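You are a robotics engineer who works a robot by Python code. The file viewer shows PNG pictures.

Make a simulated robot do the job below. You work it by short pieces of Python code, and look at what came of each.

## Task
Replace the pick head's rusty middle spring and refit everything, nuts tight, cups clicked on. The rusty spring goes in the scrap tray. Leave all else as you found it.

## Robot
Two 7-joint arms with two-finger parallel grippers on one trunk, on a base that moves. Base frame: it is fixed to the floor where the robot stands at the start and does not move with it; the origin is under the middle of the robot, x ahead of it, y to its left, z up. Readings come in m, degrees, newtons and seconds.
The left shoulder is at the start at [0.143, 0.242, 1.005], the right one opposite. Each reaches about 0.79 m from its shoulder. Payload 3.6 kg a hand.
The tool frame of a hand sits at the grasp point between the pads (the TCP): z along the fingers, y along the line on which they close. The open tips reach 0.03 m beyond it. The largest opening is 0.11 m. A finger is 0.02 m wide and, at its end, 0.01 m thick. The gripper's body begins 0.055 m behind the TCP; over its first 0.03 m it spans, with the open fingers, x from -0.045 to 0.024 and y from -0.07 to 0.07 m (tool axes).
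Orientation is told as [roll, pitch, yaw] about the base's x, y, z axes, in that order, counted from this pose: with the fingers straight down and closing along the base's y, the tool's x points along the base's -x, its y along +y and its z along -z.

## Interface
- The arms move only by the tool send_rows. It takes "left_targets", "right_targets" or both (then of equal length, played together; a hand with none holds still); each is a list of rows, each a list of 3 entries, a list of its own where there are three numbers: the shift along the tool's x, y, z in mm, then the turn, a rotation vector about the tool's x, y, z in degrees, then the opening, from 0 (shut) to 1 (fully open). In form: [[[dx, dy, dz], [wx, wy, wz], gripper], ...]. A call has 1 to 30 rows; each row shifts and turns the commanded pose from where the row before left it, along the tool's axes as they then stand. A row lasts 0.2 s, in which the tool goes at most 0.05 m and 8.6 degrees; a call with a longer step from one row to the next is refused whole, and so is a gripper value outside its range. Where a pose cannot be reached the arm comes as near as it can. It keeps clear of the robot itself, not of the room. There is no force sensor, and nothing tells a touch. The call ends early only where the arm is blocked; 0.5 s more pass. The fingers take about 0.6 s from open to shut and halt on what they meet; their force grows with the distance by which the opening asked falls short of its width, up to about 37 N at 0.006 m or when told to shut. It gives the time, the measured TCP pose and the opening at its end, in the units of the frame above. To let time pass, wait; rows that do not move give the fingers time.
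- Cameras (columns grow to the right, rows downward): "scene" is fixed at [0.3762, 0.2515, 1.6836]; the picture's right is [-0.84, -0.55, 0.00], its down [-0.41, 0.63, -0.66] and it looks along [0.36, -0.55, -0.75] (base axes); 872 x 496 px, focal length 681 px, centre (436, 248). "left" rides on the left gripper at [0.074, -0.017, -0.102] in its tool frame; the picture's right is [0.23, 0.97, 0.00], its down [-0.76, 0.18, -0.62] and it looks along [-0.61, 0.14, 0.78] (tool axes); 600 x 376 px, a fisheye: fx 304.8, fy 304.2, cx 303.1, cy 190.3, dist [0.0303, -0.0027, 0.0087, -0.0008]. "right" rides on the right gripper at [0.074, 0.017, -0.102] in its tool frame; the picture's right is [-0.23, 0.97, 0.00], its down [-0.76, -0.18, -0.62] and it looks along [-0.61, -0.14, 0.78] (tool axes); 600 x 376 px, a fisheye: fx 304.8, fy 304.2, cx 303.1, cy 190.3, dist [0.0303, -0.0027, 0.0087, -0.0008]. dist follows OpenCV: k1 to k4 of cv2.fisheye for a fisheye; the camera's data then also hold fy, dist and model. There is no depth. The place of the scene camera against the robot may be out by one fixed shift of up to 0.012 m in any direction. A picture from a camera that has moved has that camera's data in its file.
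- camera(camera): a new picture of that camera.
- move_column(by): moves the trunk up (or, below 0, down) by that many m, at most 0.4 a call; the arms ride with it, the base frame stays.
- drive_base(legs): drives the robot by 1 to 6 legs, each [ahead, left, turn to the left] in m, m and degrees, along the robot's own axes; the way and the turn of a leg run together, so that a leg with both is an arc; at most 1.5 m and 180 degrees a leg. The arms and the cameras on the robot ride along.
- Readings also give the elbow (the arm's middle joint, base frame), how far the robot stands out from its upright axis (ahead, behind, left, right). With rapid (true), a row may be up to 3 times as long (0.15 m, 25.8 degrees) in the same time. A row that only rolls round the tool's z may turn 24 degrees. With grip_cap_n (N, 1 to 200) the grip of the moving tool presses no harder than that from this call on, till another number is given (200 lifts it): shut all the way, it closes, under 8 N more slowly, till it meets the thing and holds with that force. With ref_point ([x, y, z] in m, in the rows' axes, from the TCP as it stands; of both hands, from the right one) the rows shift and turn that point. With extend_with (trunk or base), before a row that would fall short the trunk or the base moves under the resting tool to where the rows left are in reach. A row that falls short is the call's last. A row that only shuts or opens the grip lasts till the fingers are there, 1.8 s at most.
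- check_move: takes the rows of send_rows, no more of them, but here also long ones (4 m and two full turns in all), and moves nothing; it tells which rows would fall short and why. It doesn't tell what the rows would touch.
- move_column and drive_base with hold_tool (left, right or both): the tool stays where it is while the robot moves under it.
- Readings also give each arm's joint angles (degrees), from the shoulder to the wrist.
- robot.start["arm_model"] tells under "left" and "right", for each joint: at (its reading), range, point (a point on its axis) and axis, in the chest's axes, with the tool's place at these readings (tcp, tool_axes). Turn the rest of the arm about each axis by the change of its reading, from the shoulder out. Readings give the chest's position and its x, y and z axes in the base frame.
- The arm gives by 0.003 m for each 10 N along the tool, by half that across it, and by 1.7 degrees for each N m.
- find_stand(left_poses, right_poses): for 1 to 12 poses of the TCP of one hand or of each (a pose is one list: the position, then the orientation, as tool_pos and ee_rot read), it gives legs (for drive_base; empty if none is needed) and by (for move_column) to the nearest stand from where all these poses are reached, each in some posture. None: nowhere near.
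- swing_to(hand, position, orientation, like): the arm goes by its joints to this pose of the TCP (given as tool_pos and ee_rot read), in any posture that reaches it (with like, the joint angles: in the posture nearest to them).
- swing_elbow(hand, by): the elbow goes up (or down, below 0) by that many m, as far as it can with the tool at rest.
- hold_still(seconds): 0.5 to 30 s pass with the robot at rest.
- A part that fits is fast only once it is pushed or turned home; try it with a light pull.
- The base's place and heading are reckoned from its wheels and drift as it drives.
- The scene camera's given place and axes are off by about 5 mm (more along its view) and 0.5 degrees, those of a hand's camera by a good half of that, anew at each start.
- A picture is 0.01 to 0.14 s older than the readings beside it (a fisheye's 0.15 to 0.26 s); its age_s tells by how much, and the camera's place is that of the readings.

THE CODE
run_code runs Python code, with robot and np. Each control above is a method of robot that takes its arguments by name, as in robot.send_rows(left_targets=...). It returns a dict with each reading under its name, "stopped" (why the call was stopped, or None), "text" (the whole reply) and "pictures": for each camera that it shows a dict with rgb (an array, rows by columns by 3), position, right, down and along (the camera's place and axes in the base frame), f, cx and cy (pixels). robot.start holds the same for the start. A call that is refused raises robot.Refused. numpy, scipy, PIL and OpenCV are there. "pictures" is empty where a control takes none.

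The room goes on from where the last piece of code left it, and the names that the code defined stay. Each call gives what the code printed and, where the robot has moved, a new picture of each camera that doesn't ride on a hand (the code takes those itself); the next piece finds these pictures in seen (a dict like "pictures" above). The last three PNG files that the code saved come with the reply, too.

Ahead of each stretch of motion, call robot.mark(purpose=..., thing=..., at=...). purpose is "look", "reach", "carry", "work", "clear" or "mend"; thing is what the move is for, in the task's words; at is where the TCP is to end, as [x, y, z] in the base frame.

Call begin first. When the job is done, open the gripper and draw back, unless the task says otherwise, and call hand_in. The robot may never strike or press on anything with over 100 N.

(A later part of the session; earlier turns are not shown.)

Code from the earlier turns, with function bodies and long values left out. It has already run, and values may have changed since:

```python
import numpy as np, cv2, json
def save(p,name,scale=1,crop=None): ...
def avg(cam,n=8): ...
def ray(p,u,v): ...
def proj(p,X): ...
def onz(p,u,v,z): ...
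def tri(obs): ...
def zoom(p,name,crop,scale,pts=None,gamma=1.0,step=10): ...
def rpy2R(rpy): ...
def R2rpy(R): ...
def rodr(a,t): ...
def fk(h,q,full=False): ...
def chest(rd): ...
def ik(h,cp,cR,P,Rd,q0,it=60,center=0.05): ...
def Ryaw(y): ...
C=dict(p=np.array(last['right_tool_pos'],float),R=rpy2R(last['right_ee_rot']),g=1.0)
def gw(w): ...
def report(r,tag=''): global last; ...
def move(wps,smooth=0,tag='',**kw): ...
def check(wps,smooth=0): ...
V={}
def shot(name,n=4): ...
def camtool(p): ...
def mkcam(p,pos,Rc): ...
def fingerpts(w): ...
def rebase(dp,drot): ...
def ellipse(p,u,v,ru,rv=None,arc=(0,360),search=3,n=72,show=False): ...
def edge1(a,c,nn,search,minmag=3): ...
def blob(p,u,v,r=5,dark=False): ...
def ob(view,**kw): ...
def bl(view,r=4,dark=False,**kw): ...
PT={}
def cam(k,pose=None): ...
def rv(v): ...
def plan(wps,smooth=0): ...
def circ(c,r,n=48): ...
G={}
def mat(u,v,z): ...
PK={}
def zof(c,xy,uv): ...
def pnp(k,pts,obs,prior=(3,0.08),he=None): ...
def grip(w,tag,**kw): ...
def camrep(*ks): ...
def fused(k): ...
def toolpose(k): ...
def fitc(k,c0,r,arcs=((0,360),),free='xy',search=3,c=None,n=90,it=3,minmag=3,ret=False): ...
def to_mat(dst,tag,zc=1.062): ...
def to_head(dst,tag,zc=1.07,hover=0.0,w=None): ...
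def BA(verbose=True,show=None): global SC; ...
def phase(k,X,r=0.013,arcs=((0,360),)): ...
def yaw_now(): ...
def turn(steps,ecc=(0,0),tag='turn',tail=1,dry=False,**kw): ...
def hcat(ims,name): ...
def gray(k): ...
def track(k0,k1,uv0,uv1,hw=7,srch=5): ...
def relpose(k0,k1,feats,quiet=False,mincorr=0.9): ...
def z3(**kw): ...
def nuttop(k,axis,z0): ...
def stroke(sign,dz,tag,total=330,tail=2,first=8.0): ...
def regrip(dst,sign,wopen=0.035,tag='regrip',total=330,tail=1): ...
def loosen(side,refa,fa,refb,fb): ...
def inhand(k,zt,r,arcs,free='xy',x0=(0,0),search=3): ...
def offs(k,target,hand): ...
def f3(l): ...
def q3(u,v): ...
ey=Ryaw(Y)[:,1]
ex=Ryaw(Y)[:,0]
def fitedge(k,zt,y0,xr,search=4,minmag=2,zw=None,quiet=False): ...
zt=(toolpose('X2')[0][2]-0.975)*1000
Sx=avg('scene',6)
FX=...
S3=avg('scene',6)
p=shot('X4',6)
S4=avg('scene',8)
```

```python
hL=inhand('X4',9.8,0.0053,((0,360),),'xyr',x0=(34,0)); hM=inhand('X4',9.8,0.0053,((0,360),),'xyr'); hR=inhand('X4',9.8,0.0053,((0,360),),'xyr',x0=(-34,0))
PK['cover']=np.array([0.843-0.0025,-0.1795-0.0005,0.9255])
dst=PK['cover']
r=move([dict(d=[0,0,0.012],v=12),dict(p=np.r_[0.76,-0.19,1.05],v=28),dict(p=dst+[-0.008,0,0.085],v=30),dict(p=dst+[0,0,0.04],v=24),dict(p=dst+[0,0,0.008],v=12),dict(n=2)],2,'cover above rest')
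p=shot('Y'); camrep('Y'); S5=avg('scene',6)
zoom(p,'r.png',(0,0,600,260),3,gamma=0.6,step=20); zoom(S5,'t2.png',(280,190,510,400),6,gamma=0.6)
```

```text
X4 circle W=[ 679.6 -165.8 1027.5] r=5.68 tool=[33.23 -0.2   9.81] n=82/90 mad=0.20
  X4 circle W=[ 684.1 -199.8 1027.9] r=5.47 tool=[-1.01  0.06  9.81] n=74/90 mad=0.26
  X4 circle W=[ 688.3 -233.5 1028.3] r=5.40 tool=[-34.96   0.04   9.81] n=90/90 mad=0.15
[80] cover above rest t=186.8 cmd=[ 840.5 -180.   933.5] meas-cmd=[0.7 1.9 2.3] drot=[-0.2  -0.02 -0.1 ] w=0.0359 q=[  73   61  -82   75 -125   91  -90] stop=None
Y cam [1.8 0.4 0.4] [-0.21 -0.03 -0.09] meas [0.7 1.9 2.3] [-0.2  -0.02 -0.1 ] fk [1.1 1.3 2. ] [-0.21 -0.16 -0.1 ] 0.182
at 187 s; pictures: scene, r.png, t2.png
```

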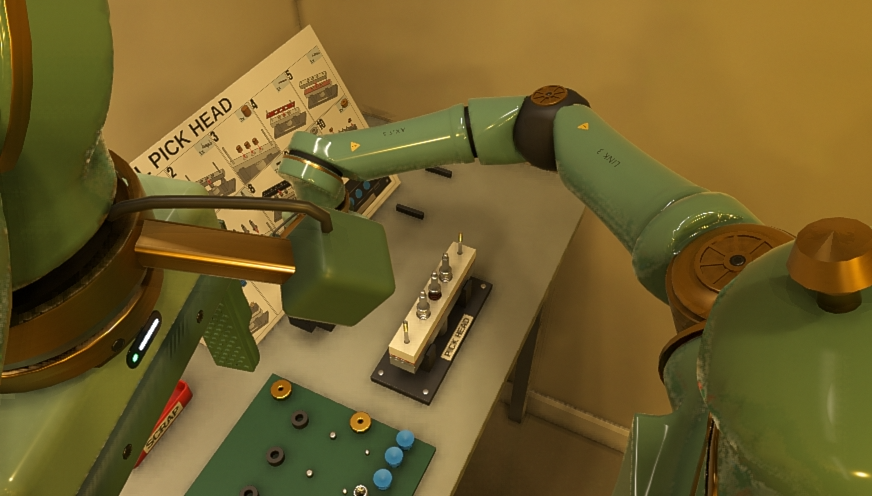

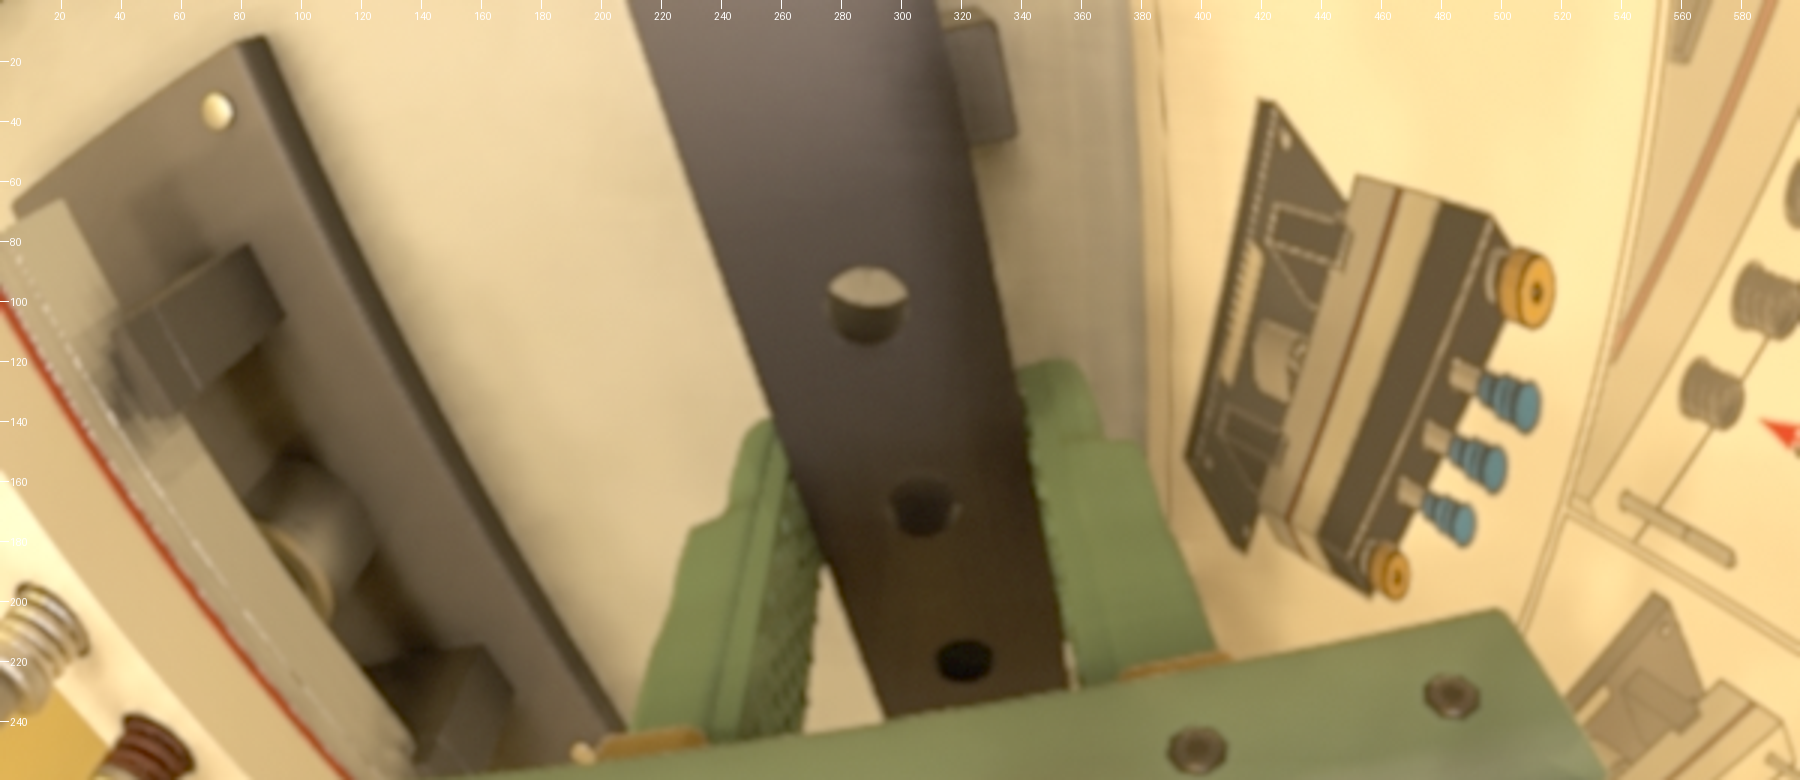

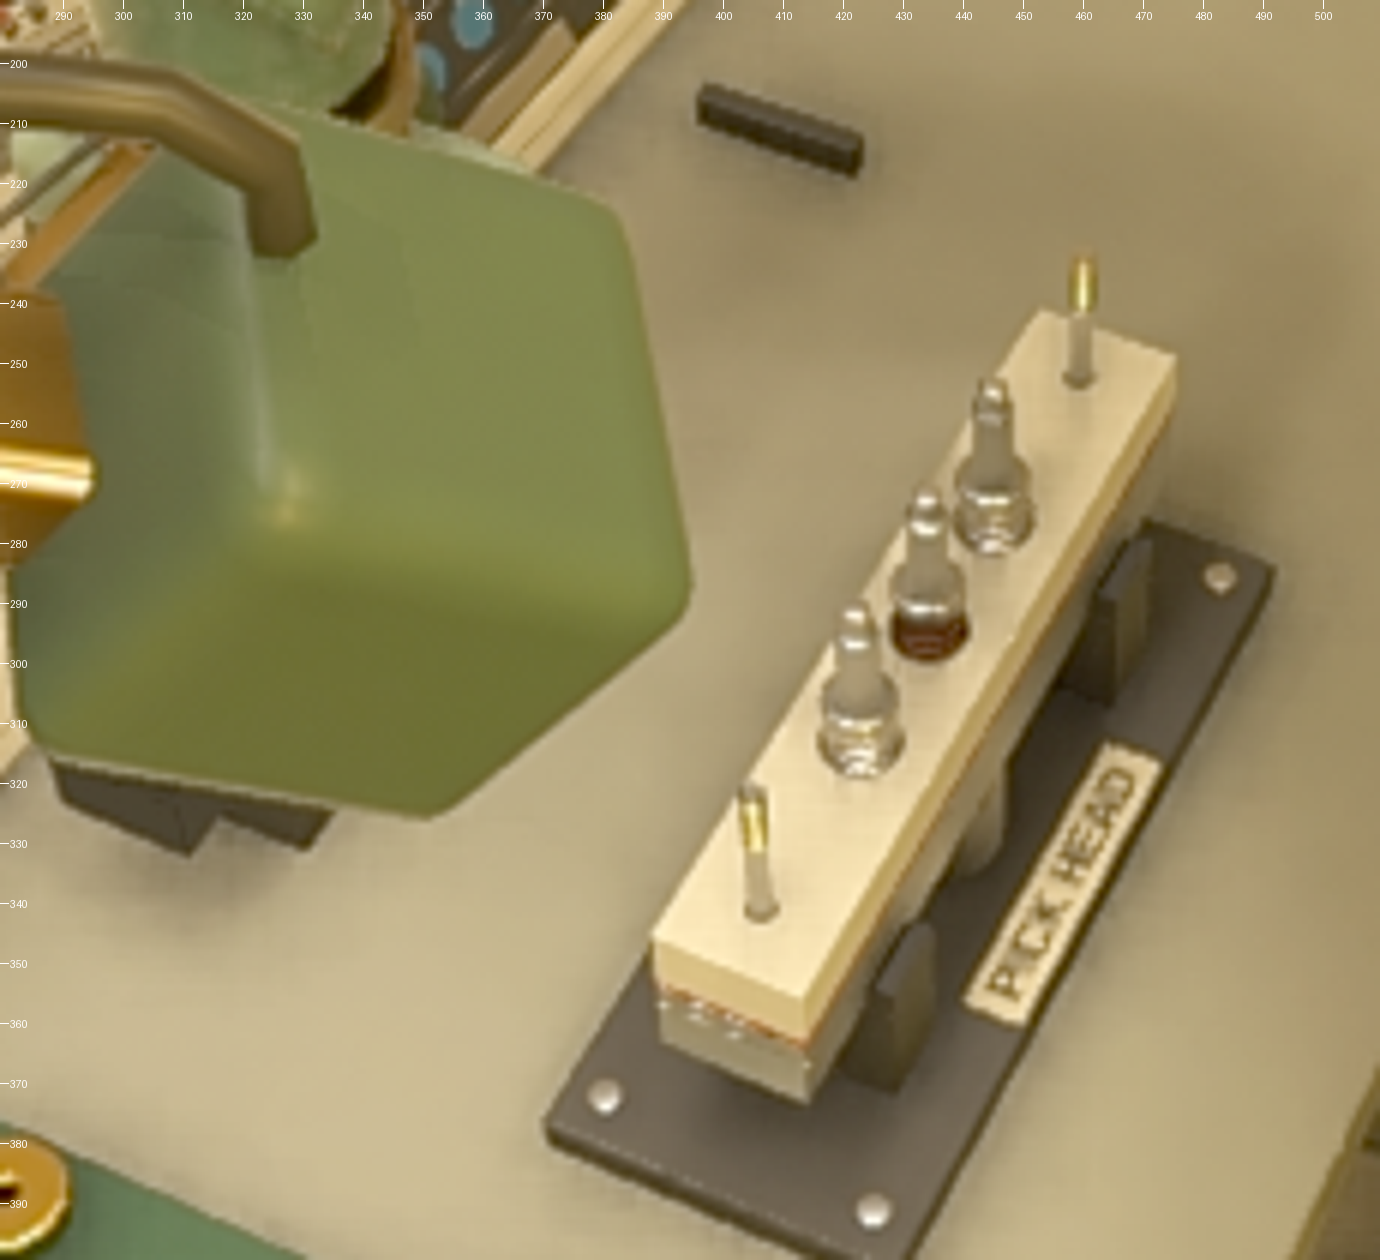

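```python
FY=f3([(217,110,.873),(245,42,.871),(20,205,.871),(250,250,.89),(283,315,.89),(1010,135,.892),(995,28,.892),(1265,103,.88),(1190,457,.88),(1245,548,.885),(1528,290,.935),(1520,405,.935),(1385,572,.915),(1360,180,.905),(1712,393,.975),(50,620,.955),(150,740,.955),(510,690,.89)])
r=move([dict(d=[0,0,-0.0065],n=2),dict(d=[0,0,-0.0035],n=2),dict(n=2)],0,'cover down'); shot('Y1'); camrep('Y1')
T0=toolpose('Y')[0]; T1=relpose('Y','Y1',FY,mincorr=0.8)[0]; print((T1-T0)*1000)
hcat([zoom(V[k],'t2.png',(260,0,400,140),6,gamma=0.6) for k in ('Y','Y1')],'t2.png')
```

```text
[81] cover down t=188.1 cmd=[ 840.5 -180.   923.5] meas-cmd=[1.7 0.4 5.9] drot=[-0.2  -0.02 -0.1 ] w=0.0359 q=[  72   60  -82   74 -124   90  -90] stop=None
Y1 cam [2.9 1.  5.9] [-0.19 -0.15 -0.16] meas [1.7 0.4 5.9] [-0.2  -0.02 -0.1 ] fk [1.4 1.7 5.8] [-0.12 -0.12 -0.1 ] 0.181
  Y1 vs Y: n=15/18 rms=0.23 T=[ 842.   -178.72  929.79] T-cmd=[1.5  1.28 6.29] sd=[0.08 0.05 0.08]
[ 0.771  -0.3606 -5.1485]
at 188 s; pictures: scene, t2.png
```

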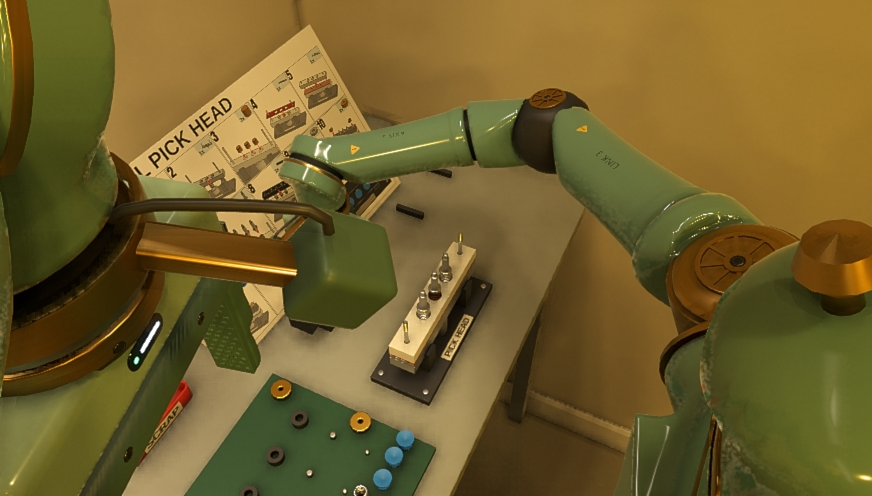

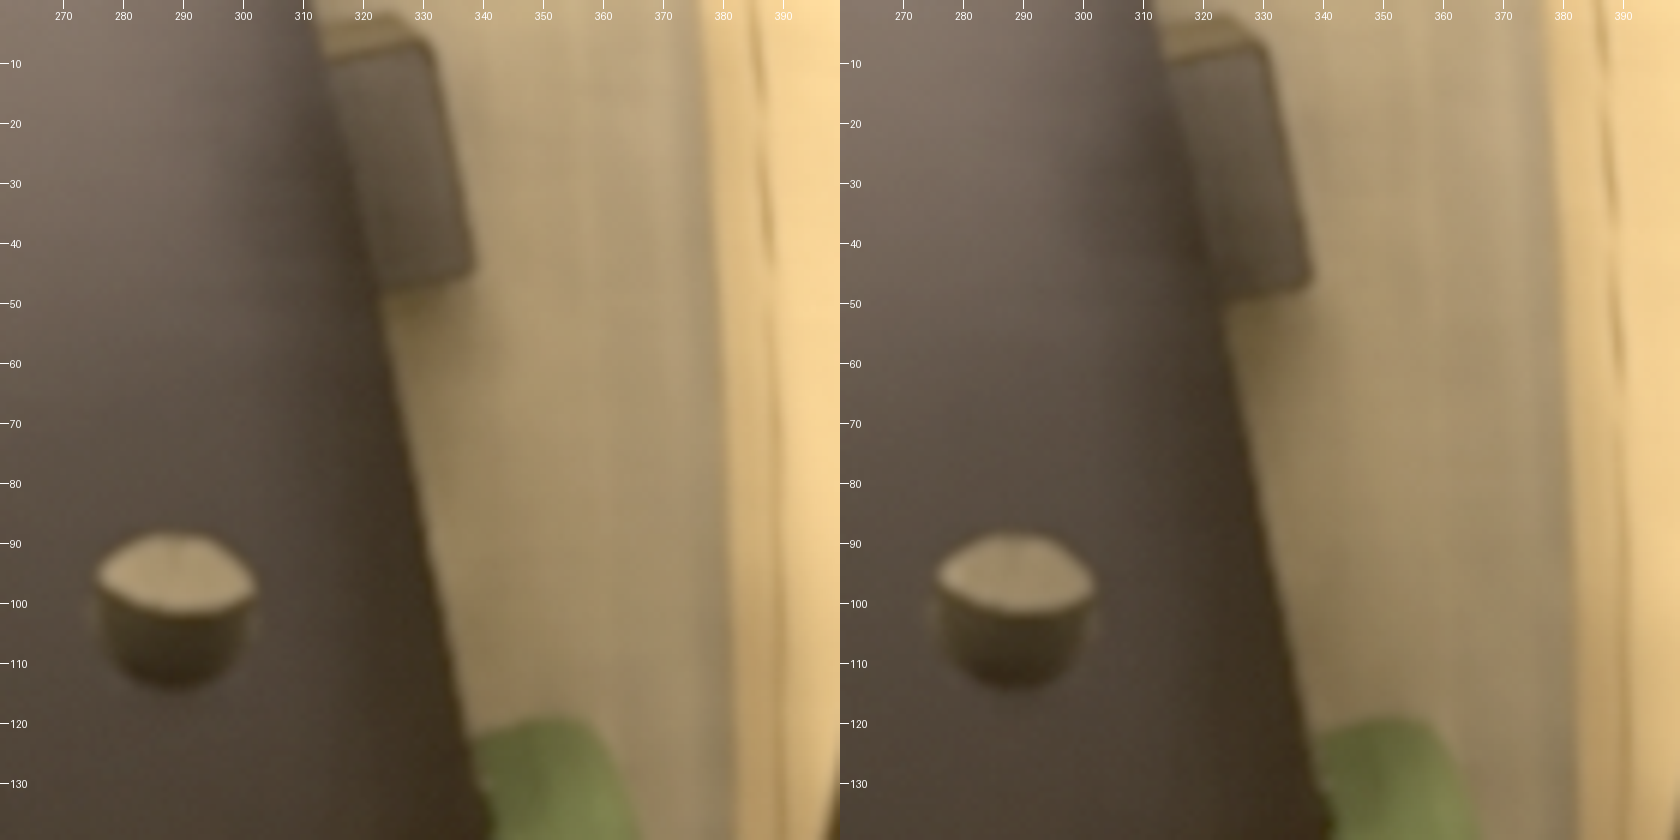

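```python
robot.mark(purpose='clear',thing='cover',at=list(C['p']+[0,0,0.05]))
move([dict(d=[0,0,0.0045],n=1),dict(w=0.048,n=1)],0,'release cover'); shot('Y2'); PK['cover']=C['p'].copy()
relpose('Y1','Y2',FY,mincorr=0.8)
G['stem']=np.array([0.6843-0.0022,-0.1998-0.0006,1.002])
robot.mark(purpose='reach',thing='middle stem',at=list(G['stem']))
r=move([dict(d=[0,0,0.035],v=18),dict(p=np.r_[0.82,-0.183,1.03]),dict(p=np.r_[0.74,-0.193,1.065],w=0.028),dict(p=G['stem']+[0.004,0,0.058],v=30),dict(p=G['stem']+[0,0,0.036],v=14),dict(n=2)],2,'stem hover')
p=shot('Z',6); c=cam('Z'); camrep('Z')
zoom(p,'r.png',(220,0,400,240),7,proj(c,np.vstack([PT[k] for k in ('nutL','nutR','tipR','tipM','tipL','s3','s4','lab1','lab4')])),gamma=0.8)
zoom(V['Y2'],'r2.png',(200,0,420,260),3,gamma=0.6)
```

```text
[82] release cover t=188.8 cmd=[ 840.5 -180.   928. ] meas-cmd=[2.8 1.1 1.9] drot=[-0.2  -0.02 -0.1 ] w=0.0479 q=[  72   60  -82   74 -124   90  -90] stop=None
  Y2 vs Y1: n=16/18 rms=0.52 T=[ 842.63 -178.69  929.9 ] T-cmd=[2.13 1.31 1.9 ] sd=[0.1  0.06 0.09]
[83] stem hover t=191.9 cmd=[ 682.1 -200.4 1038. ] meas-cmd=[1.4 0.6 0. ] drot=[-0.17 -0.22 -0.1 ] w=0.0279 q=[  80   90  -82  122 -125  102  -76] stop=None
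Z cam [ 2.6 -0.  -0.2] [-0.1  -0.28 -0.12] meas [1.4 0.6 0. ] [-0.17 -0.22 -0.1 ] fk [1.5 1.1 0.4] [-0.21 -0.2  -0.19] 0.181
at 192 s; pictures: scene, r.png, r2.png
```

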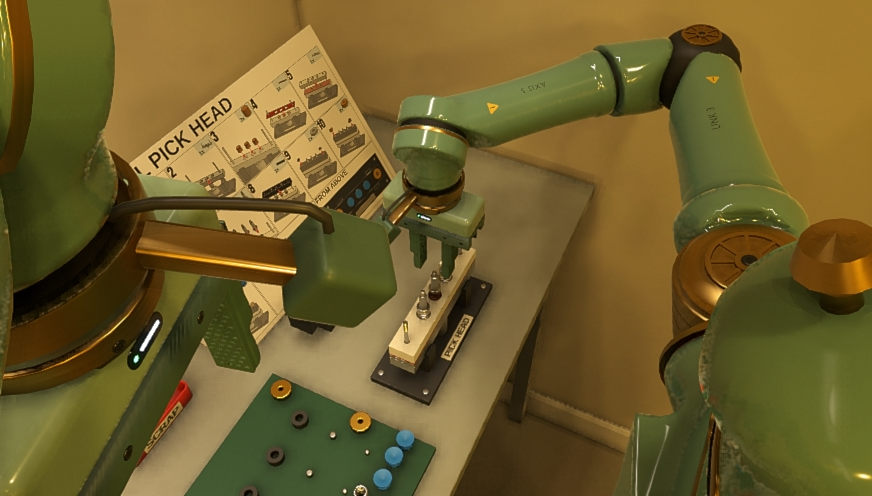

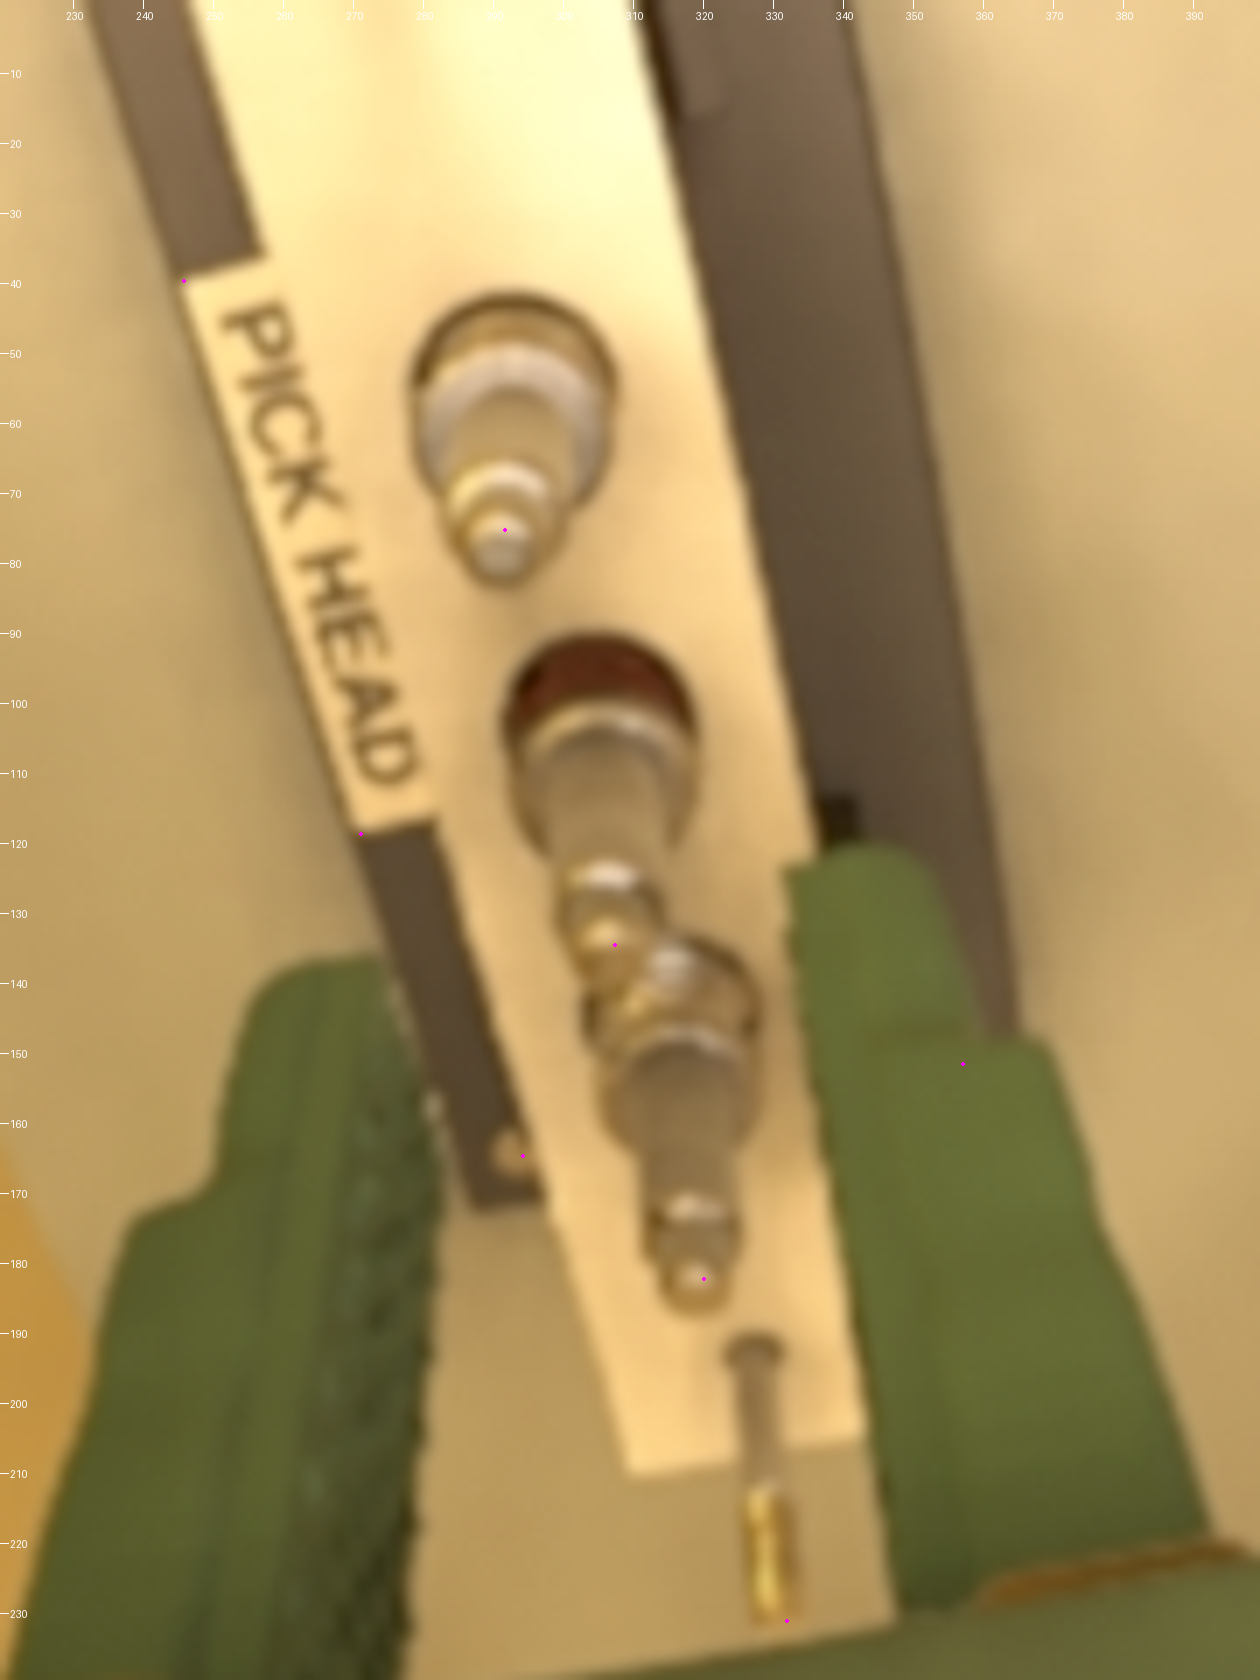

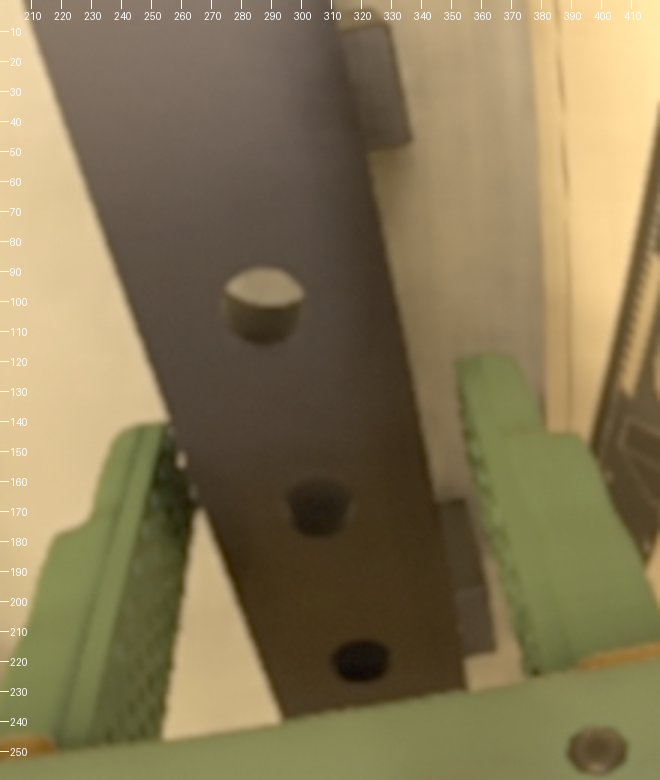

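```python
o=dict(lab1=(245.3,39.2),lab4=(270.5,119.3),s3=(293,164.5)); pnp('Z',[PT[k] for k in o],list(o.values()),prior=(2,0.15))
T,Rt=toolpose('Z'); c=cam('Z')
def tl(x,y,z): 
    P_=T+Rt@np.array([x,y,0])/1000; P_[2]=z; return P_
pk={}
for n,x in (('L',34),('M',0),('R',-34)):
    pk[n]=fitc('Z',tl(x,0,.951),0.0094,((-85,85),),'xyr',search=3)
e1=fitedge('Z',87,-18,((-30,70),(-95,-60)),zw=0.951); e2=fitedge('Z',87,18,((5,70),(-95,-60)),zw=0.951)
ctr=pk['M']['X']
for nm,uv in (('collar centre L',(292.7,61.5)),('shoulder L',(291.5,73.7)),('tip L',(290.8,78))): print(nm,zof(c,pk['L']['X'],uv))
for nm,uv in (('collar centre M',(305.5,113)),('shoulder M',(306.3,130.5)),('tip M',(306.3,135.3))): print(nm,zof(c,ctr,uv))
f=fitc('Z',np.r_[ctr[:2],.965],0.008,((-50,50),(75,110),(250,285)),'yzr',search=2)
for n,uv in (('L',(290.8,78)),('M',(306.3,135.3)),('R',(318.7,183))): print(n,(Rt.T@(onz(c,*uv,.9974)-T)*1000).round(2),onz(c,*uv,.9974))
print('studR hole',onz(c,327.3,193.3,.951),'corners',onz(c,309,210.5,.951),onz(c,343.3,204.5,.951))
zoom(V['Y'],'r.png',(0,170,110,300),8,gamma=0.8)
zoom(S5,'r2.png',(405,240,465,330),14,gamma=1.0)
```

```text
Z pnp [ 2.6   0.38 -0.44 -0.01 -0.05  0.1 ] rms 0.33
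  Z circle W=[ 680.4 -166.2  951. ] r=9.67 tool=[34.1  -0.07 86.55] n=43/43 mad=0.06
  Z circle W=[ 684.7 -199.3  951. ] r=9.32 tool=[ 0.75 -0.02 86.56] n=43/43 mad=0.06
  Z circle W=[ 688.9 -232.2  951. ] r=9.52 tool=[-32.4    0.03  86.57] n=33/43 mad=0.15
  Z edge y=-17.88 ang=-0.06 n=87/91 mad=0.17
  Z edge y=17.94 ang=0.08 n=41/68 mad=0.04
collar centre L 0.9652550655303581
shoulder L 0.9905348383676998
tip L 0.9979893373037295
collar centre M 0.9683318184275019
shoulder M 0.992313053401967
tip M 0.9979849117869424
  Z circle W=[ 684.7 -206.5  951.7] r=9.48 tool=[-6.37 -0.93 85.91] n=40/43 mad=0.09
L [33.83  0.13 40.15] [ 0.6806 -0.1665  0.9974]
M [ 0.36  0.3  40.16] [ 0.685  -0.1996  0.9974]
R [-33.23   0.36  40.17] [ 0.6893 -0.2329  0.9974]
studR hole [ 0.6951 -0.2797  0.951 ] corners [ 0.6785 -0.2972  0.951 ] [ 0.7081 -0.2935  0.951 ]
at 192 s; pictures: r.png, r2.png
```

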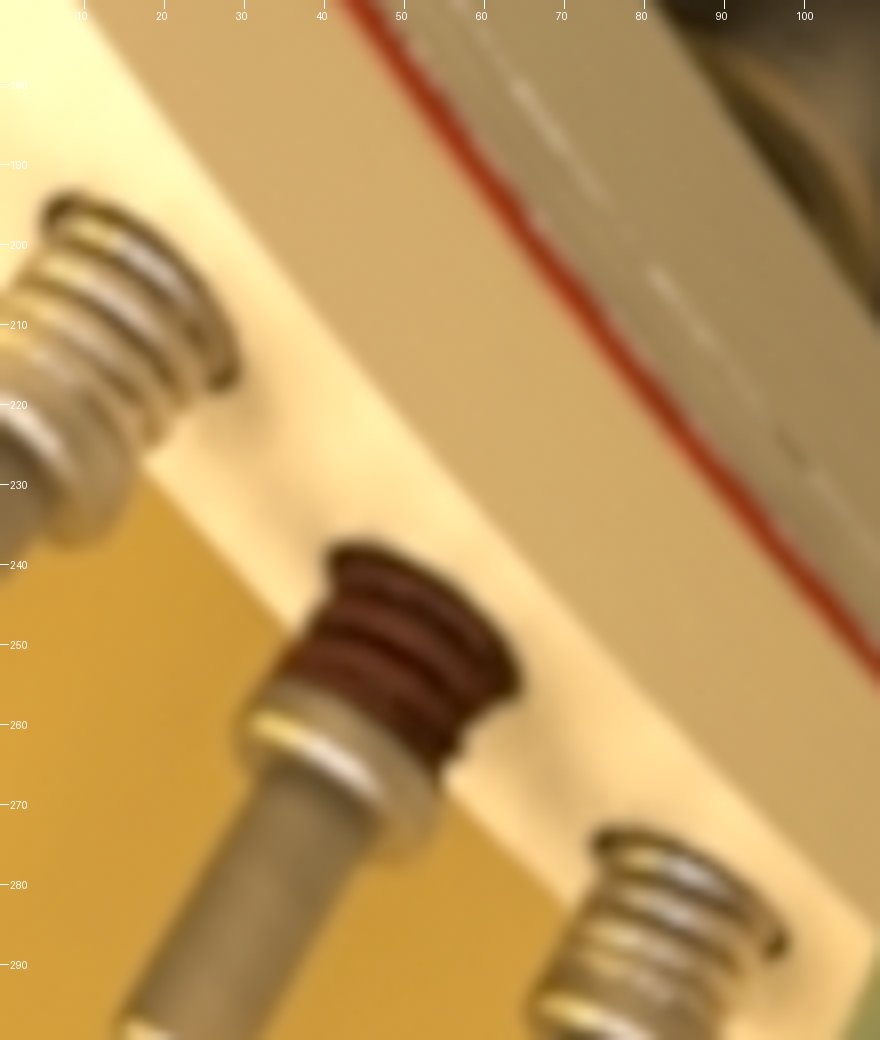

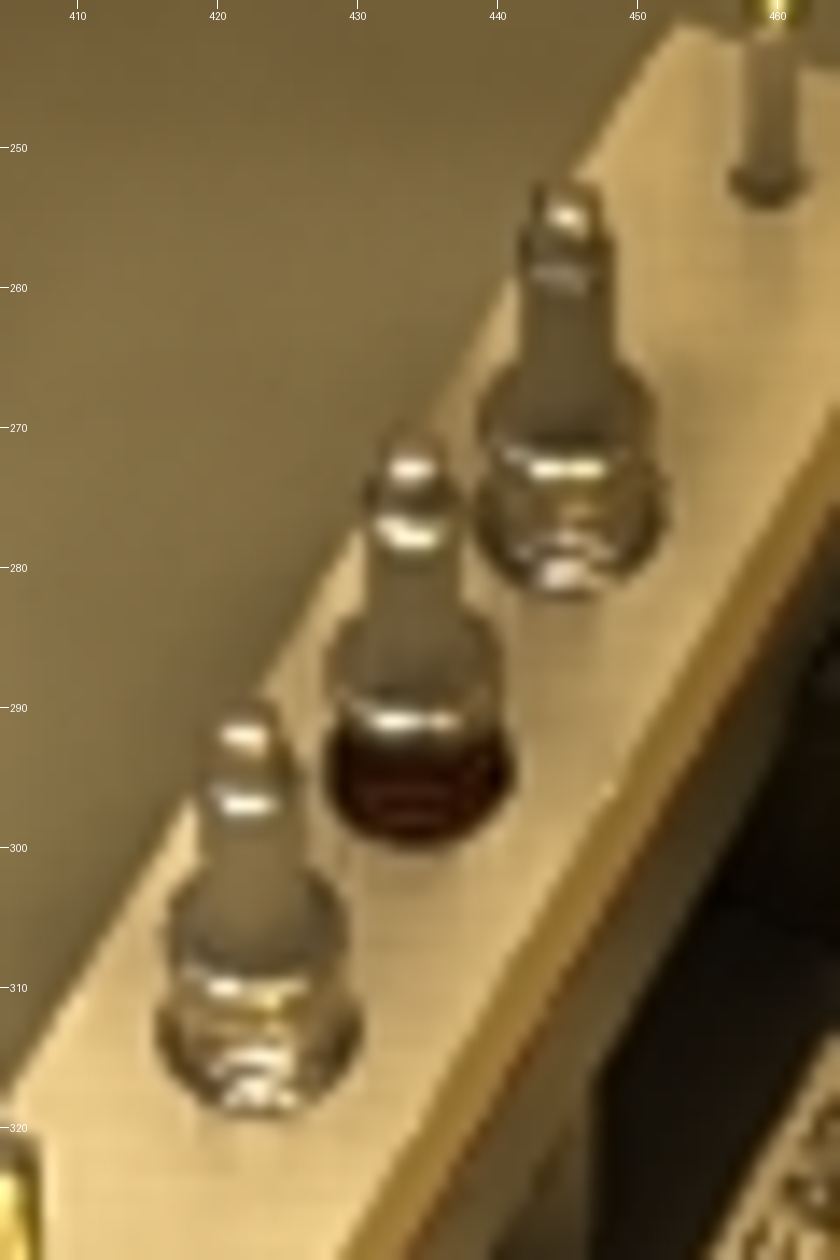

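```python
G['stem']=np.r_[C['p'][:2],1.0012]+0.0002*ey+0.0004*ex
r=move([dict(p=G['stem']+[0,0,0.012],v=14),dict(p=G['stem'],n=2),dict(n=1)],1,'stem pre'); shot('Z1')
d=grip(0.003,'stem grip'); shot('Z2'); camrep('Z1','Z2')
robot.mark(purpose='carry',thing='middle stem',at=list(np.r_[PT['r1'][:2],0.915]))
r=move([dict(d=[0,0,0.016],v=4),dict(d=[0,0,0.016],v=8),dict(n=2)],0,'stem lift'); shot('Z3',6); camrep('Z3')
S6=avg('scene',8); zoom(S6,'r2.png',(395,230,475,330),10,gamma=0.8)
hcat([zoom(V[k],'t2.png',(255,30,355,235),6,gamma=0.8) for k in ('Z1','Z2','Z3')],'t2.png')
```

```text
[84] stem pre t=193.4 cmd=[ 682.2 -200.  1001.2] meas-cmd=[1.4 0.7 0.3] drot=[-0.17 -0.22 -0.1 ] w=0.0279 q=[  76   89  -84  121 -126   94  -72] stop=None
[85] stem grip t=198.6 cmd=[ 682.2 -200.  1001.2] meas-cmd=[1.8 0.6 0. ] drot=[-0.17 -0.22 -0.1 ] w=0.0085 q=[  76   89  -84  121 -126   94  -72] stop=None
   shift in tool axes mm [-0.15  0.38  0.3 ] cam [-0.15  0.38  0.3 ]
Z1 cam [ 3.3  1.2 -0.6] [-0.11 -0.24 -0.1 ] meas [1.4 0.7 0.3] [-0.17 -0.22 -0.1 ] fk [0.9 1.7 0.2] [-0.21 -0.21 -0.15] 0.181
Z2 cam [ 3.7  1.1 -0.9] [-0.11 -0.21 -0.1 ] meas [1.8 0.6 0. ] [-0.17 -0.22 -0.1 ] fk [1.6 2.  0. ] [-0.17 -0.28 -0.01] 0.18
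[86] stem lift t=200.5 cmd=[ 682.2 -200.  1033.2] meas-cmd=[ 0.5  1.6 -0.1] drot=[-0.17 -0.22 -0.1 ] w=0.0085 q=[  79   90  -81  122 -126  101  -76] stop=None
Z3 cam [ 2.2  1.  -0.2] [-0.18 -0.24 -0.11] meas [ 0.5  1.6 -0.1] [-0.17 -0.22 -0.1 ] fk [1.  1.3 0.1] [-0.21 -0.29 -0.18] 0.196
at 200 s; pictures: scene, r2.png, t2.png
```

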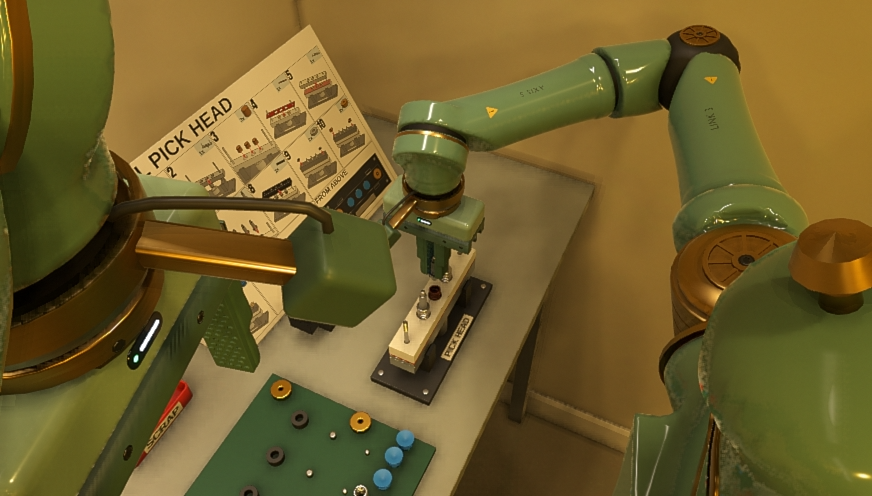

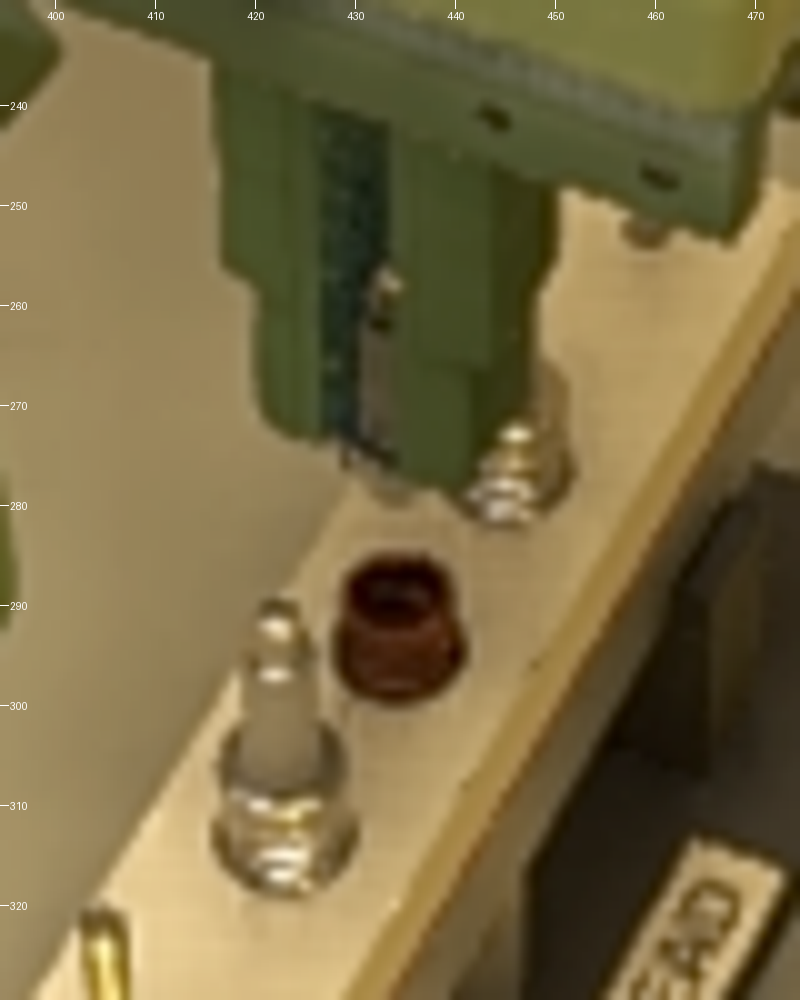

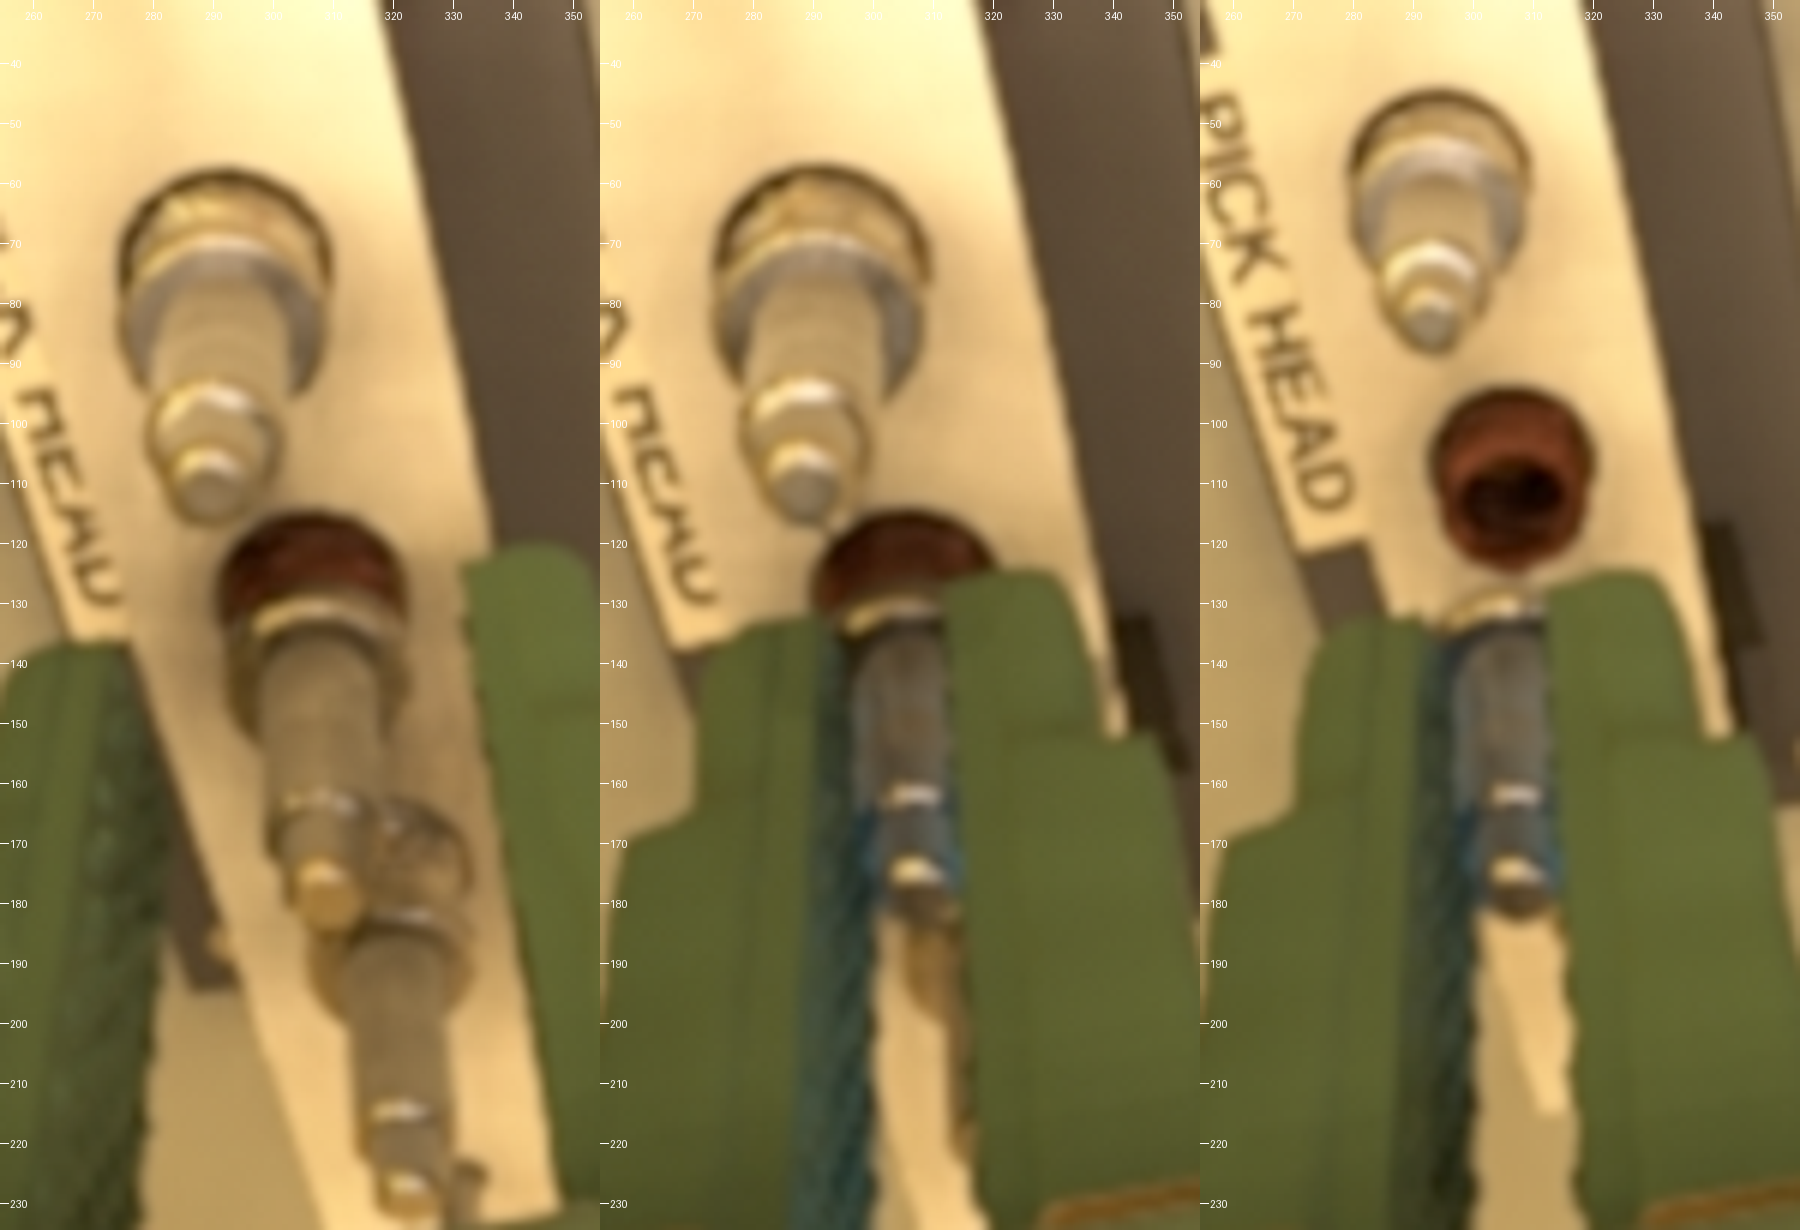

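```python
FZ=[(245.3,39.2,.871),(257,37,.90),(270.5,119,.871),(255,52,.871),(263,78,.871),(274,108,.871),(292,44,.951),(305,92,.951),(309,210,.951),(327,193,.951),(325,65,.951),(347,30,.871),(287,171,.871),(291,76,.996)]+f3([(1337,262,.866),(1400,250,.91)])[:0]
relpose('Z','Z3',FZ,mincorr=0.8)
f=fitc('Z3',np.r_[pk['M']['X'][:2],.9625],0.008,((100,260),),'xyr',search=3); f=fitc('Z3',np.r_[pk['M']['X'][:2],.9625],0.008,((100,260),),'yzr',search=3)
ring=np.array([0.7521,0.0158,0.8785])
dst=np.r_[ring[:2],0.931]-[0.0015,0.001,0]
r=move([dict(d=[0,0,0.016],v=16),dict(p=np.r_[0.715,-0.17,1.056],v=26),dict(p=np.r_[0.745,-0.03,1.04]),dict(p=dst+[0,-0.003,0.06],v=30),dict(p=dst+[0,0,0.02],v=20),dict(p=dst,v=10),dict(n=2)],2,'ring hover')
p=shot('AA',6); c=cam('AA'); camrep('AA')
f1=fitc('AA',ring,0.01046,((-60,35),),'xy',search=4)
f2=fitc('AA',np.r_[PT['r2'][:2],.8785],0.01046,free='xy',search=5)
zoom(p,'r.png',(150,0,450,240),5,np.vstack([f1['uv'],f2['uv'],proj(c,np.vstack([PT[k] for k in ('cp1','cp2','sp1','sp2')]))]),gamma=0.7)
```

```text
Z3 vs Z: n=11/14 rms=0.10 T=[ 683.82 -199.18 1032.41] T-cmd=[ 1.58  0.8  -0.79] sd=[0.12 0.13 0.37]
  Z3 circle W=[ 684.5 -198.9  962.5] r=8.04 tool=[ 0.13  0.69 69.91] n=40/40 mad=0.08
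  Z3 circle W=[ 684.7 -197.1  966.6] r=7.85 tool=[ 1.94  1.05 65.8 ] n=40/40 mad=0.08
[87] ring hover t=204.5 cmd=[750.6  14.8 931. ] meas-cmd=[ 3.   1.9 -0.2] drot=[-0.17 -0.22 -0.1 ] w=0.0085 q=[  74   46  -85   95 -135   97  -56] stop=None
AA cam [ 5.1  1.9 -1.1] [-0.15 -0.12 -0.05] meas [ 3.   1.9 -0.2] [-0.17 -0.22 -0.1 ] fk [ 2.3  1.3 -0. ] [-0.15 -0.26 -0.18] 0.179
  AA circle W=[752.7  16.4 878.5] r=10.46 tool=[-0.47 -1.63 51.94] n=21/24 mad=0.15
  AA circle W=[746.7  70.5 878.5] r=10.46 tool=[53.96 -0.89 51.77] n=90/90 mad=0.11
at 205 s; pictures: scene, r.png
```

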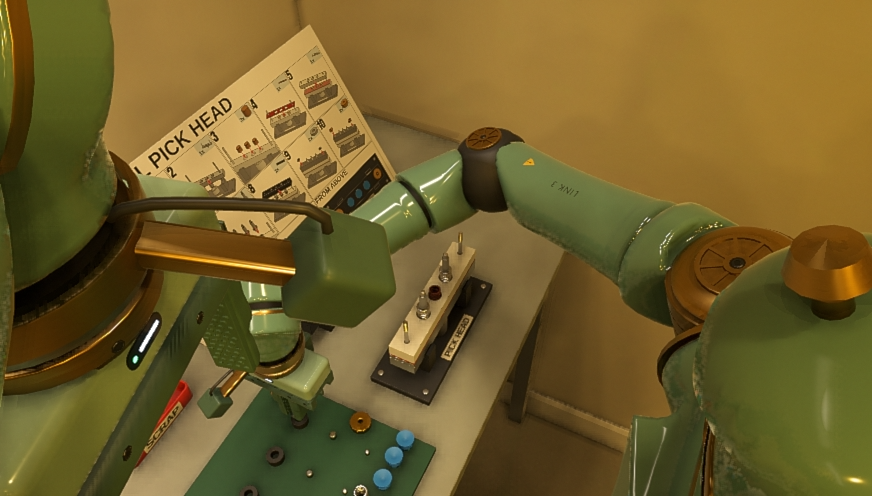

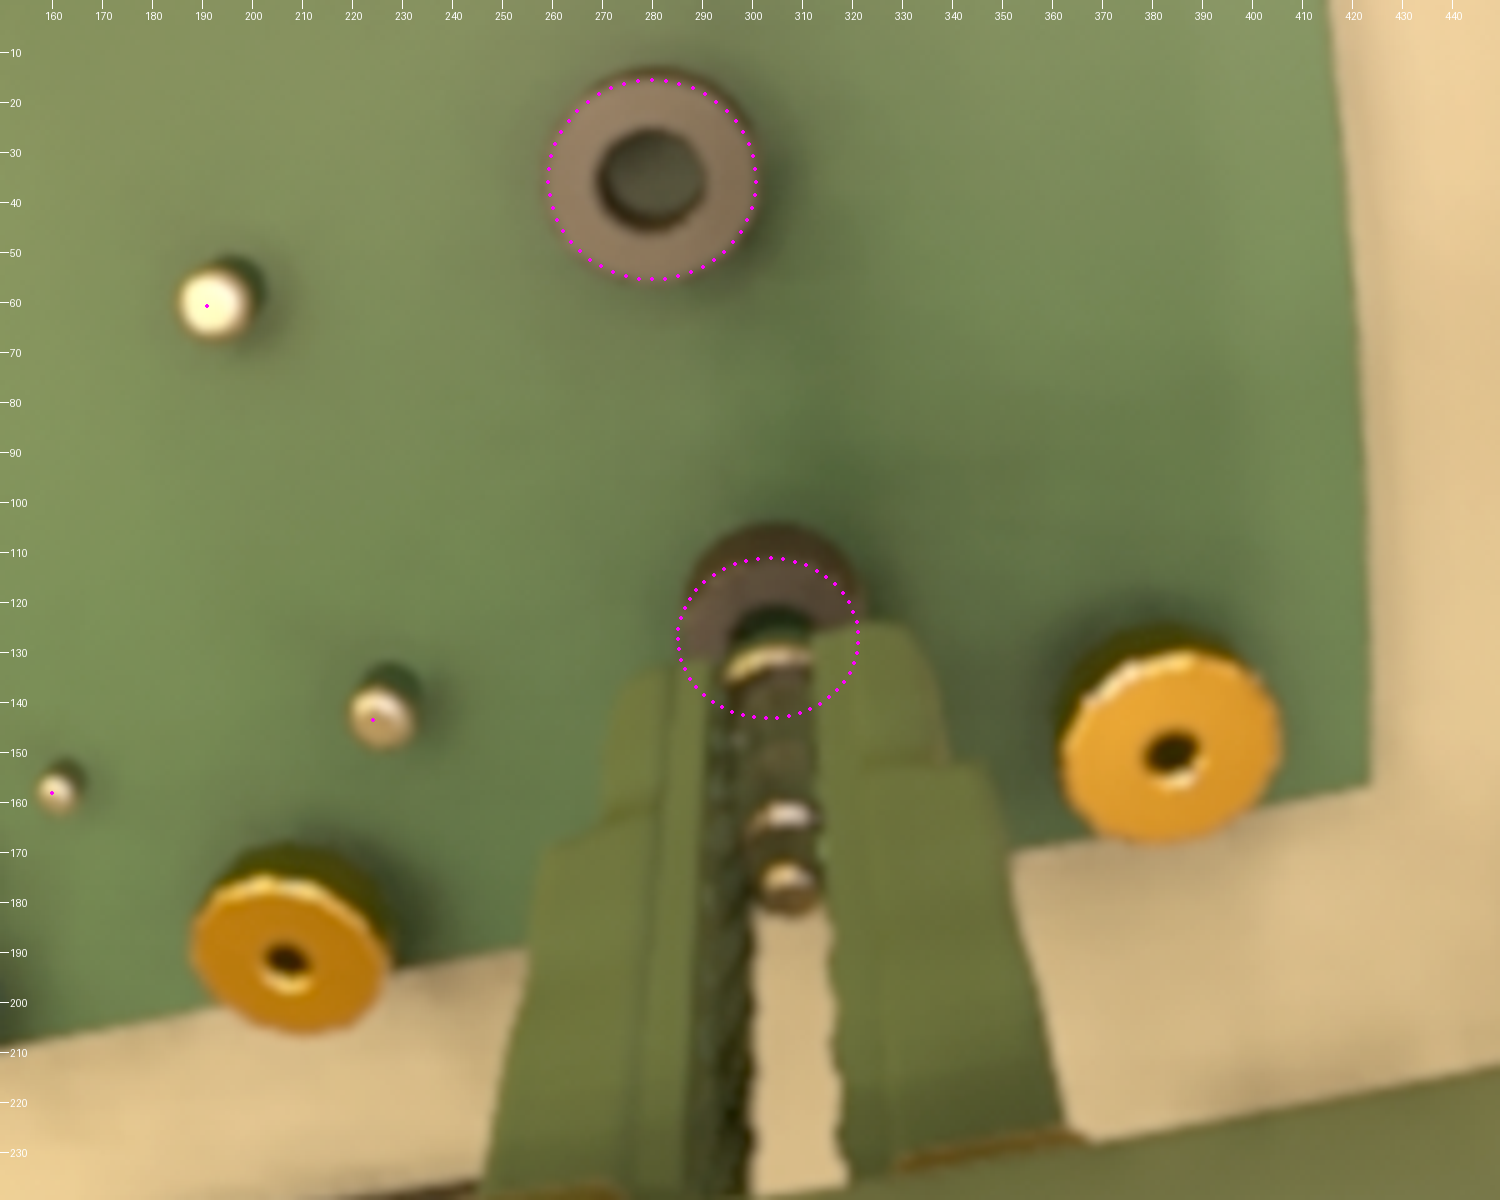

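```python
FA=[(280,35,.8785),(280,55,.8785),(260,35,.8785),(300,35,.8785),(193,59,.874),(226,141,.874),(161,156,.872),(208,192,.881),(384,150,.881),(404,148,.881),(423,157,.866),(418,50,.866),(170,206,.866)]
dd=-0.0007*ex-0.0011*ey
r=move([dict(d=dd+[0,0,-0.003],n=1),dict(d=[0,0,-0.0115],v=3),dict(n=2)],0,'ring in'); shot('AB'); camrep('AB')
relpose('AA','AB',FA,mincorr=0.75)
hcat([zoom(V[k],'t2.png',(265,90,345,200),7,gamma=0.6) for k in ('AA','AB')],'t2.png')
```

```text
[88] ring in t=206.0 cmd=[749.6  14.  916.5] meas-cmd=[3.5 2.4 2.2] drot=[ 0.16 -0.48 -0.1 ] w=0.0085 q=[  72   46  -85   95 -136   95  -56] stop=None
AB cam [4.4 2.5 1.7] [ 0.13 -0.48  0.03] meas [3.5 2.4 2.2] [ 0.16 -0.48 -0.1 ] fk [1.9 2.5 2.6] [ 0.17 -0.53  0.02] 0.179
  AB vs AA: n=13/13 rms=0.14 T=[752.85  16.71 917.89] T-cmd=[3.26 2.74 1.39] sd=[0.07 0.08 0.08]
at 206 s; pictures: scene, t2.png
```

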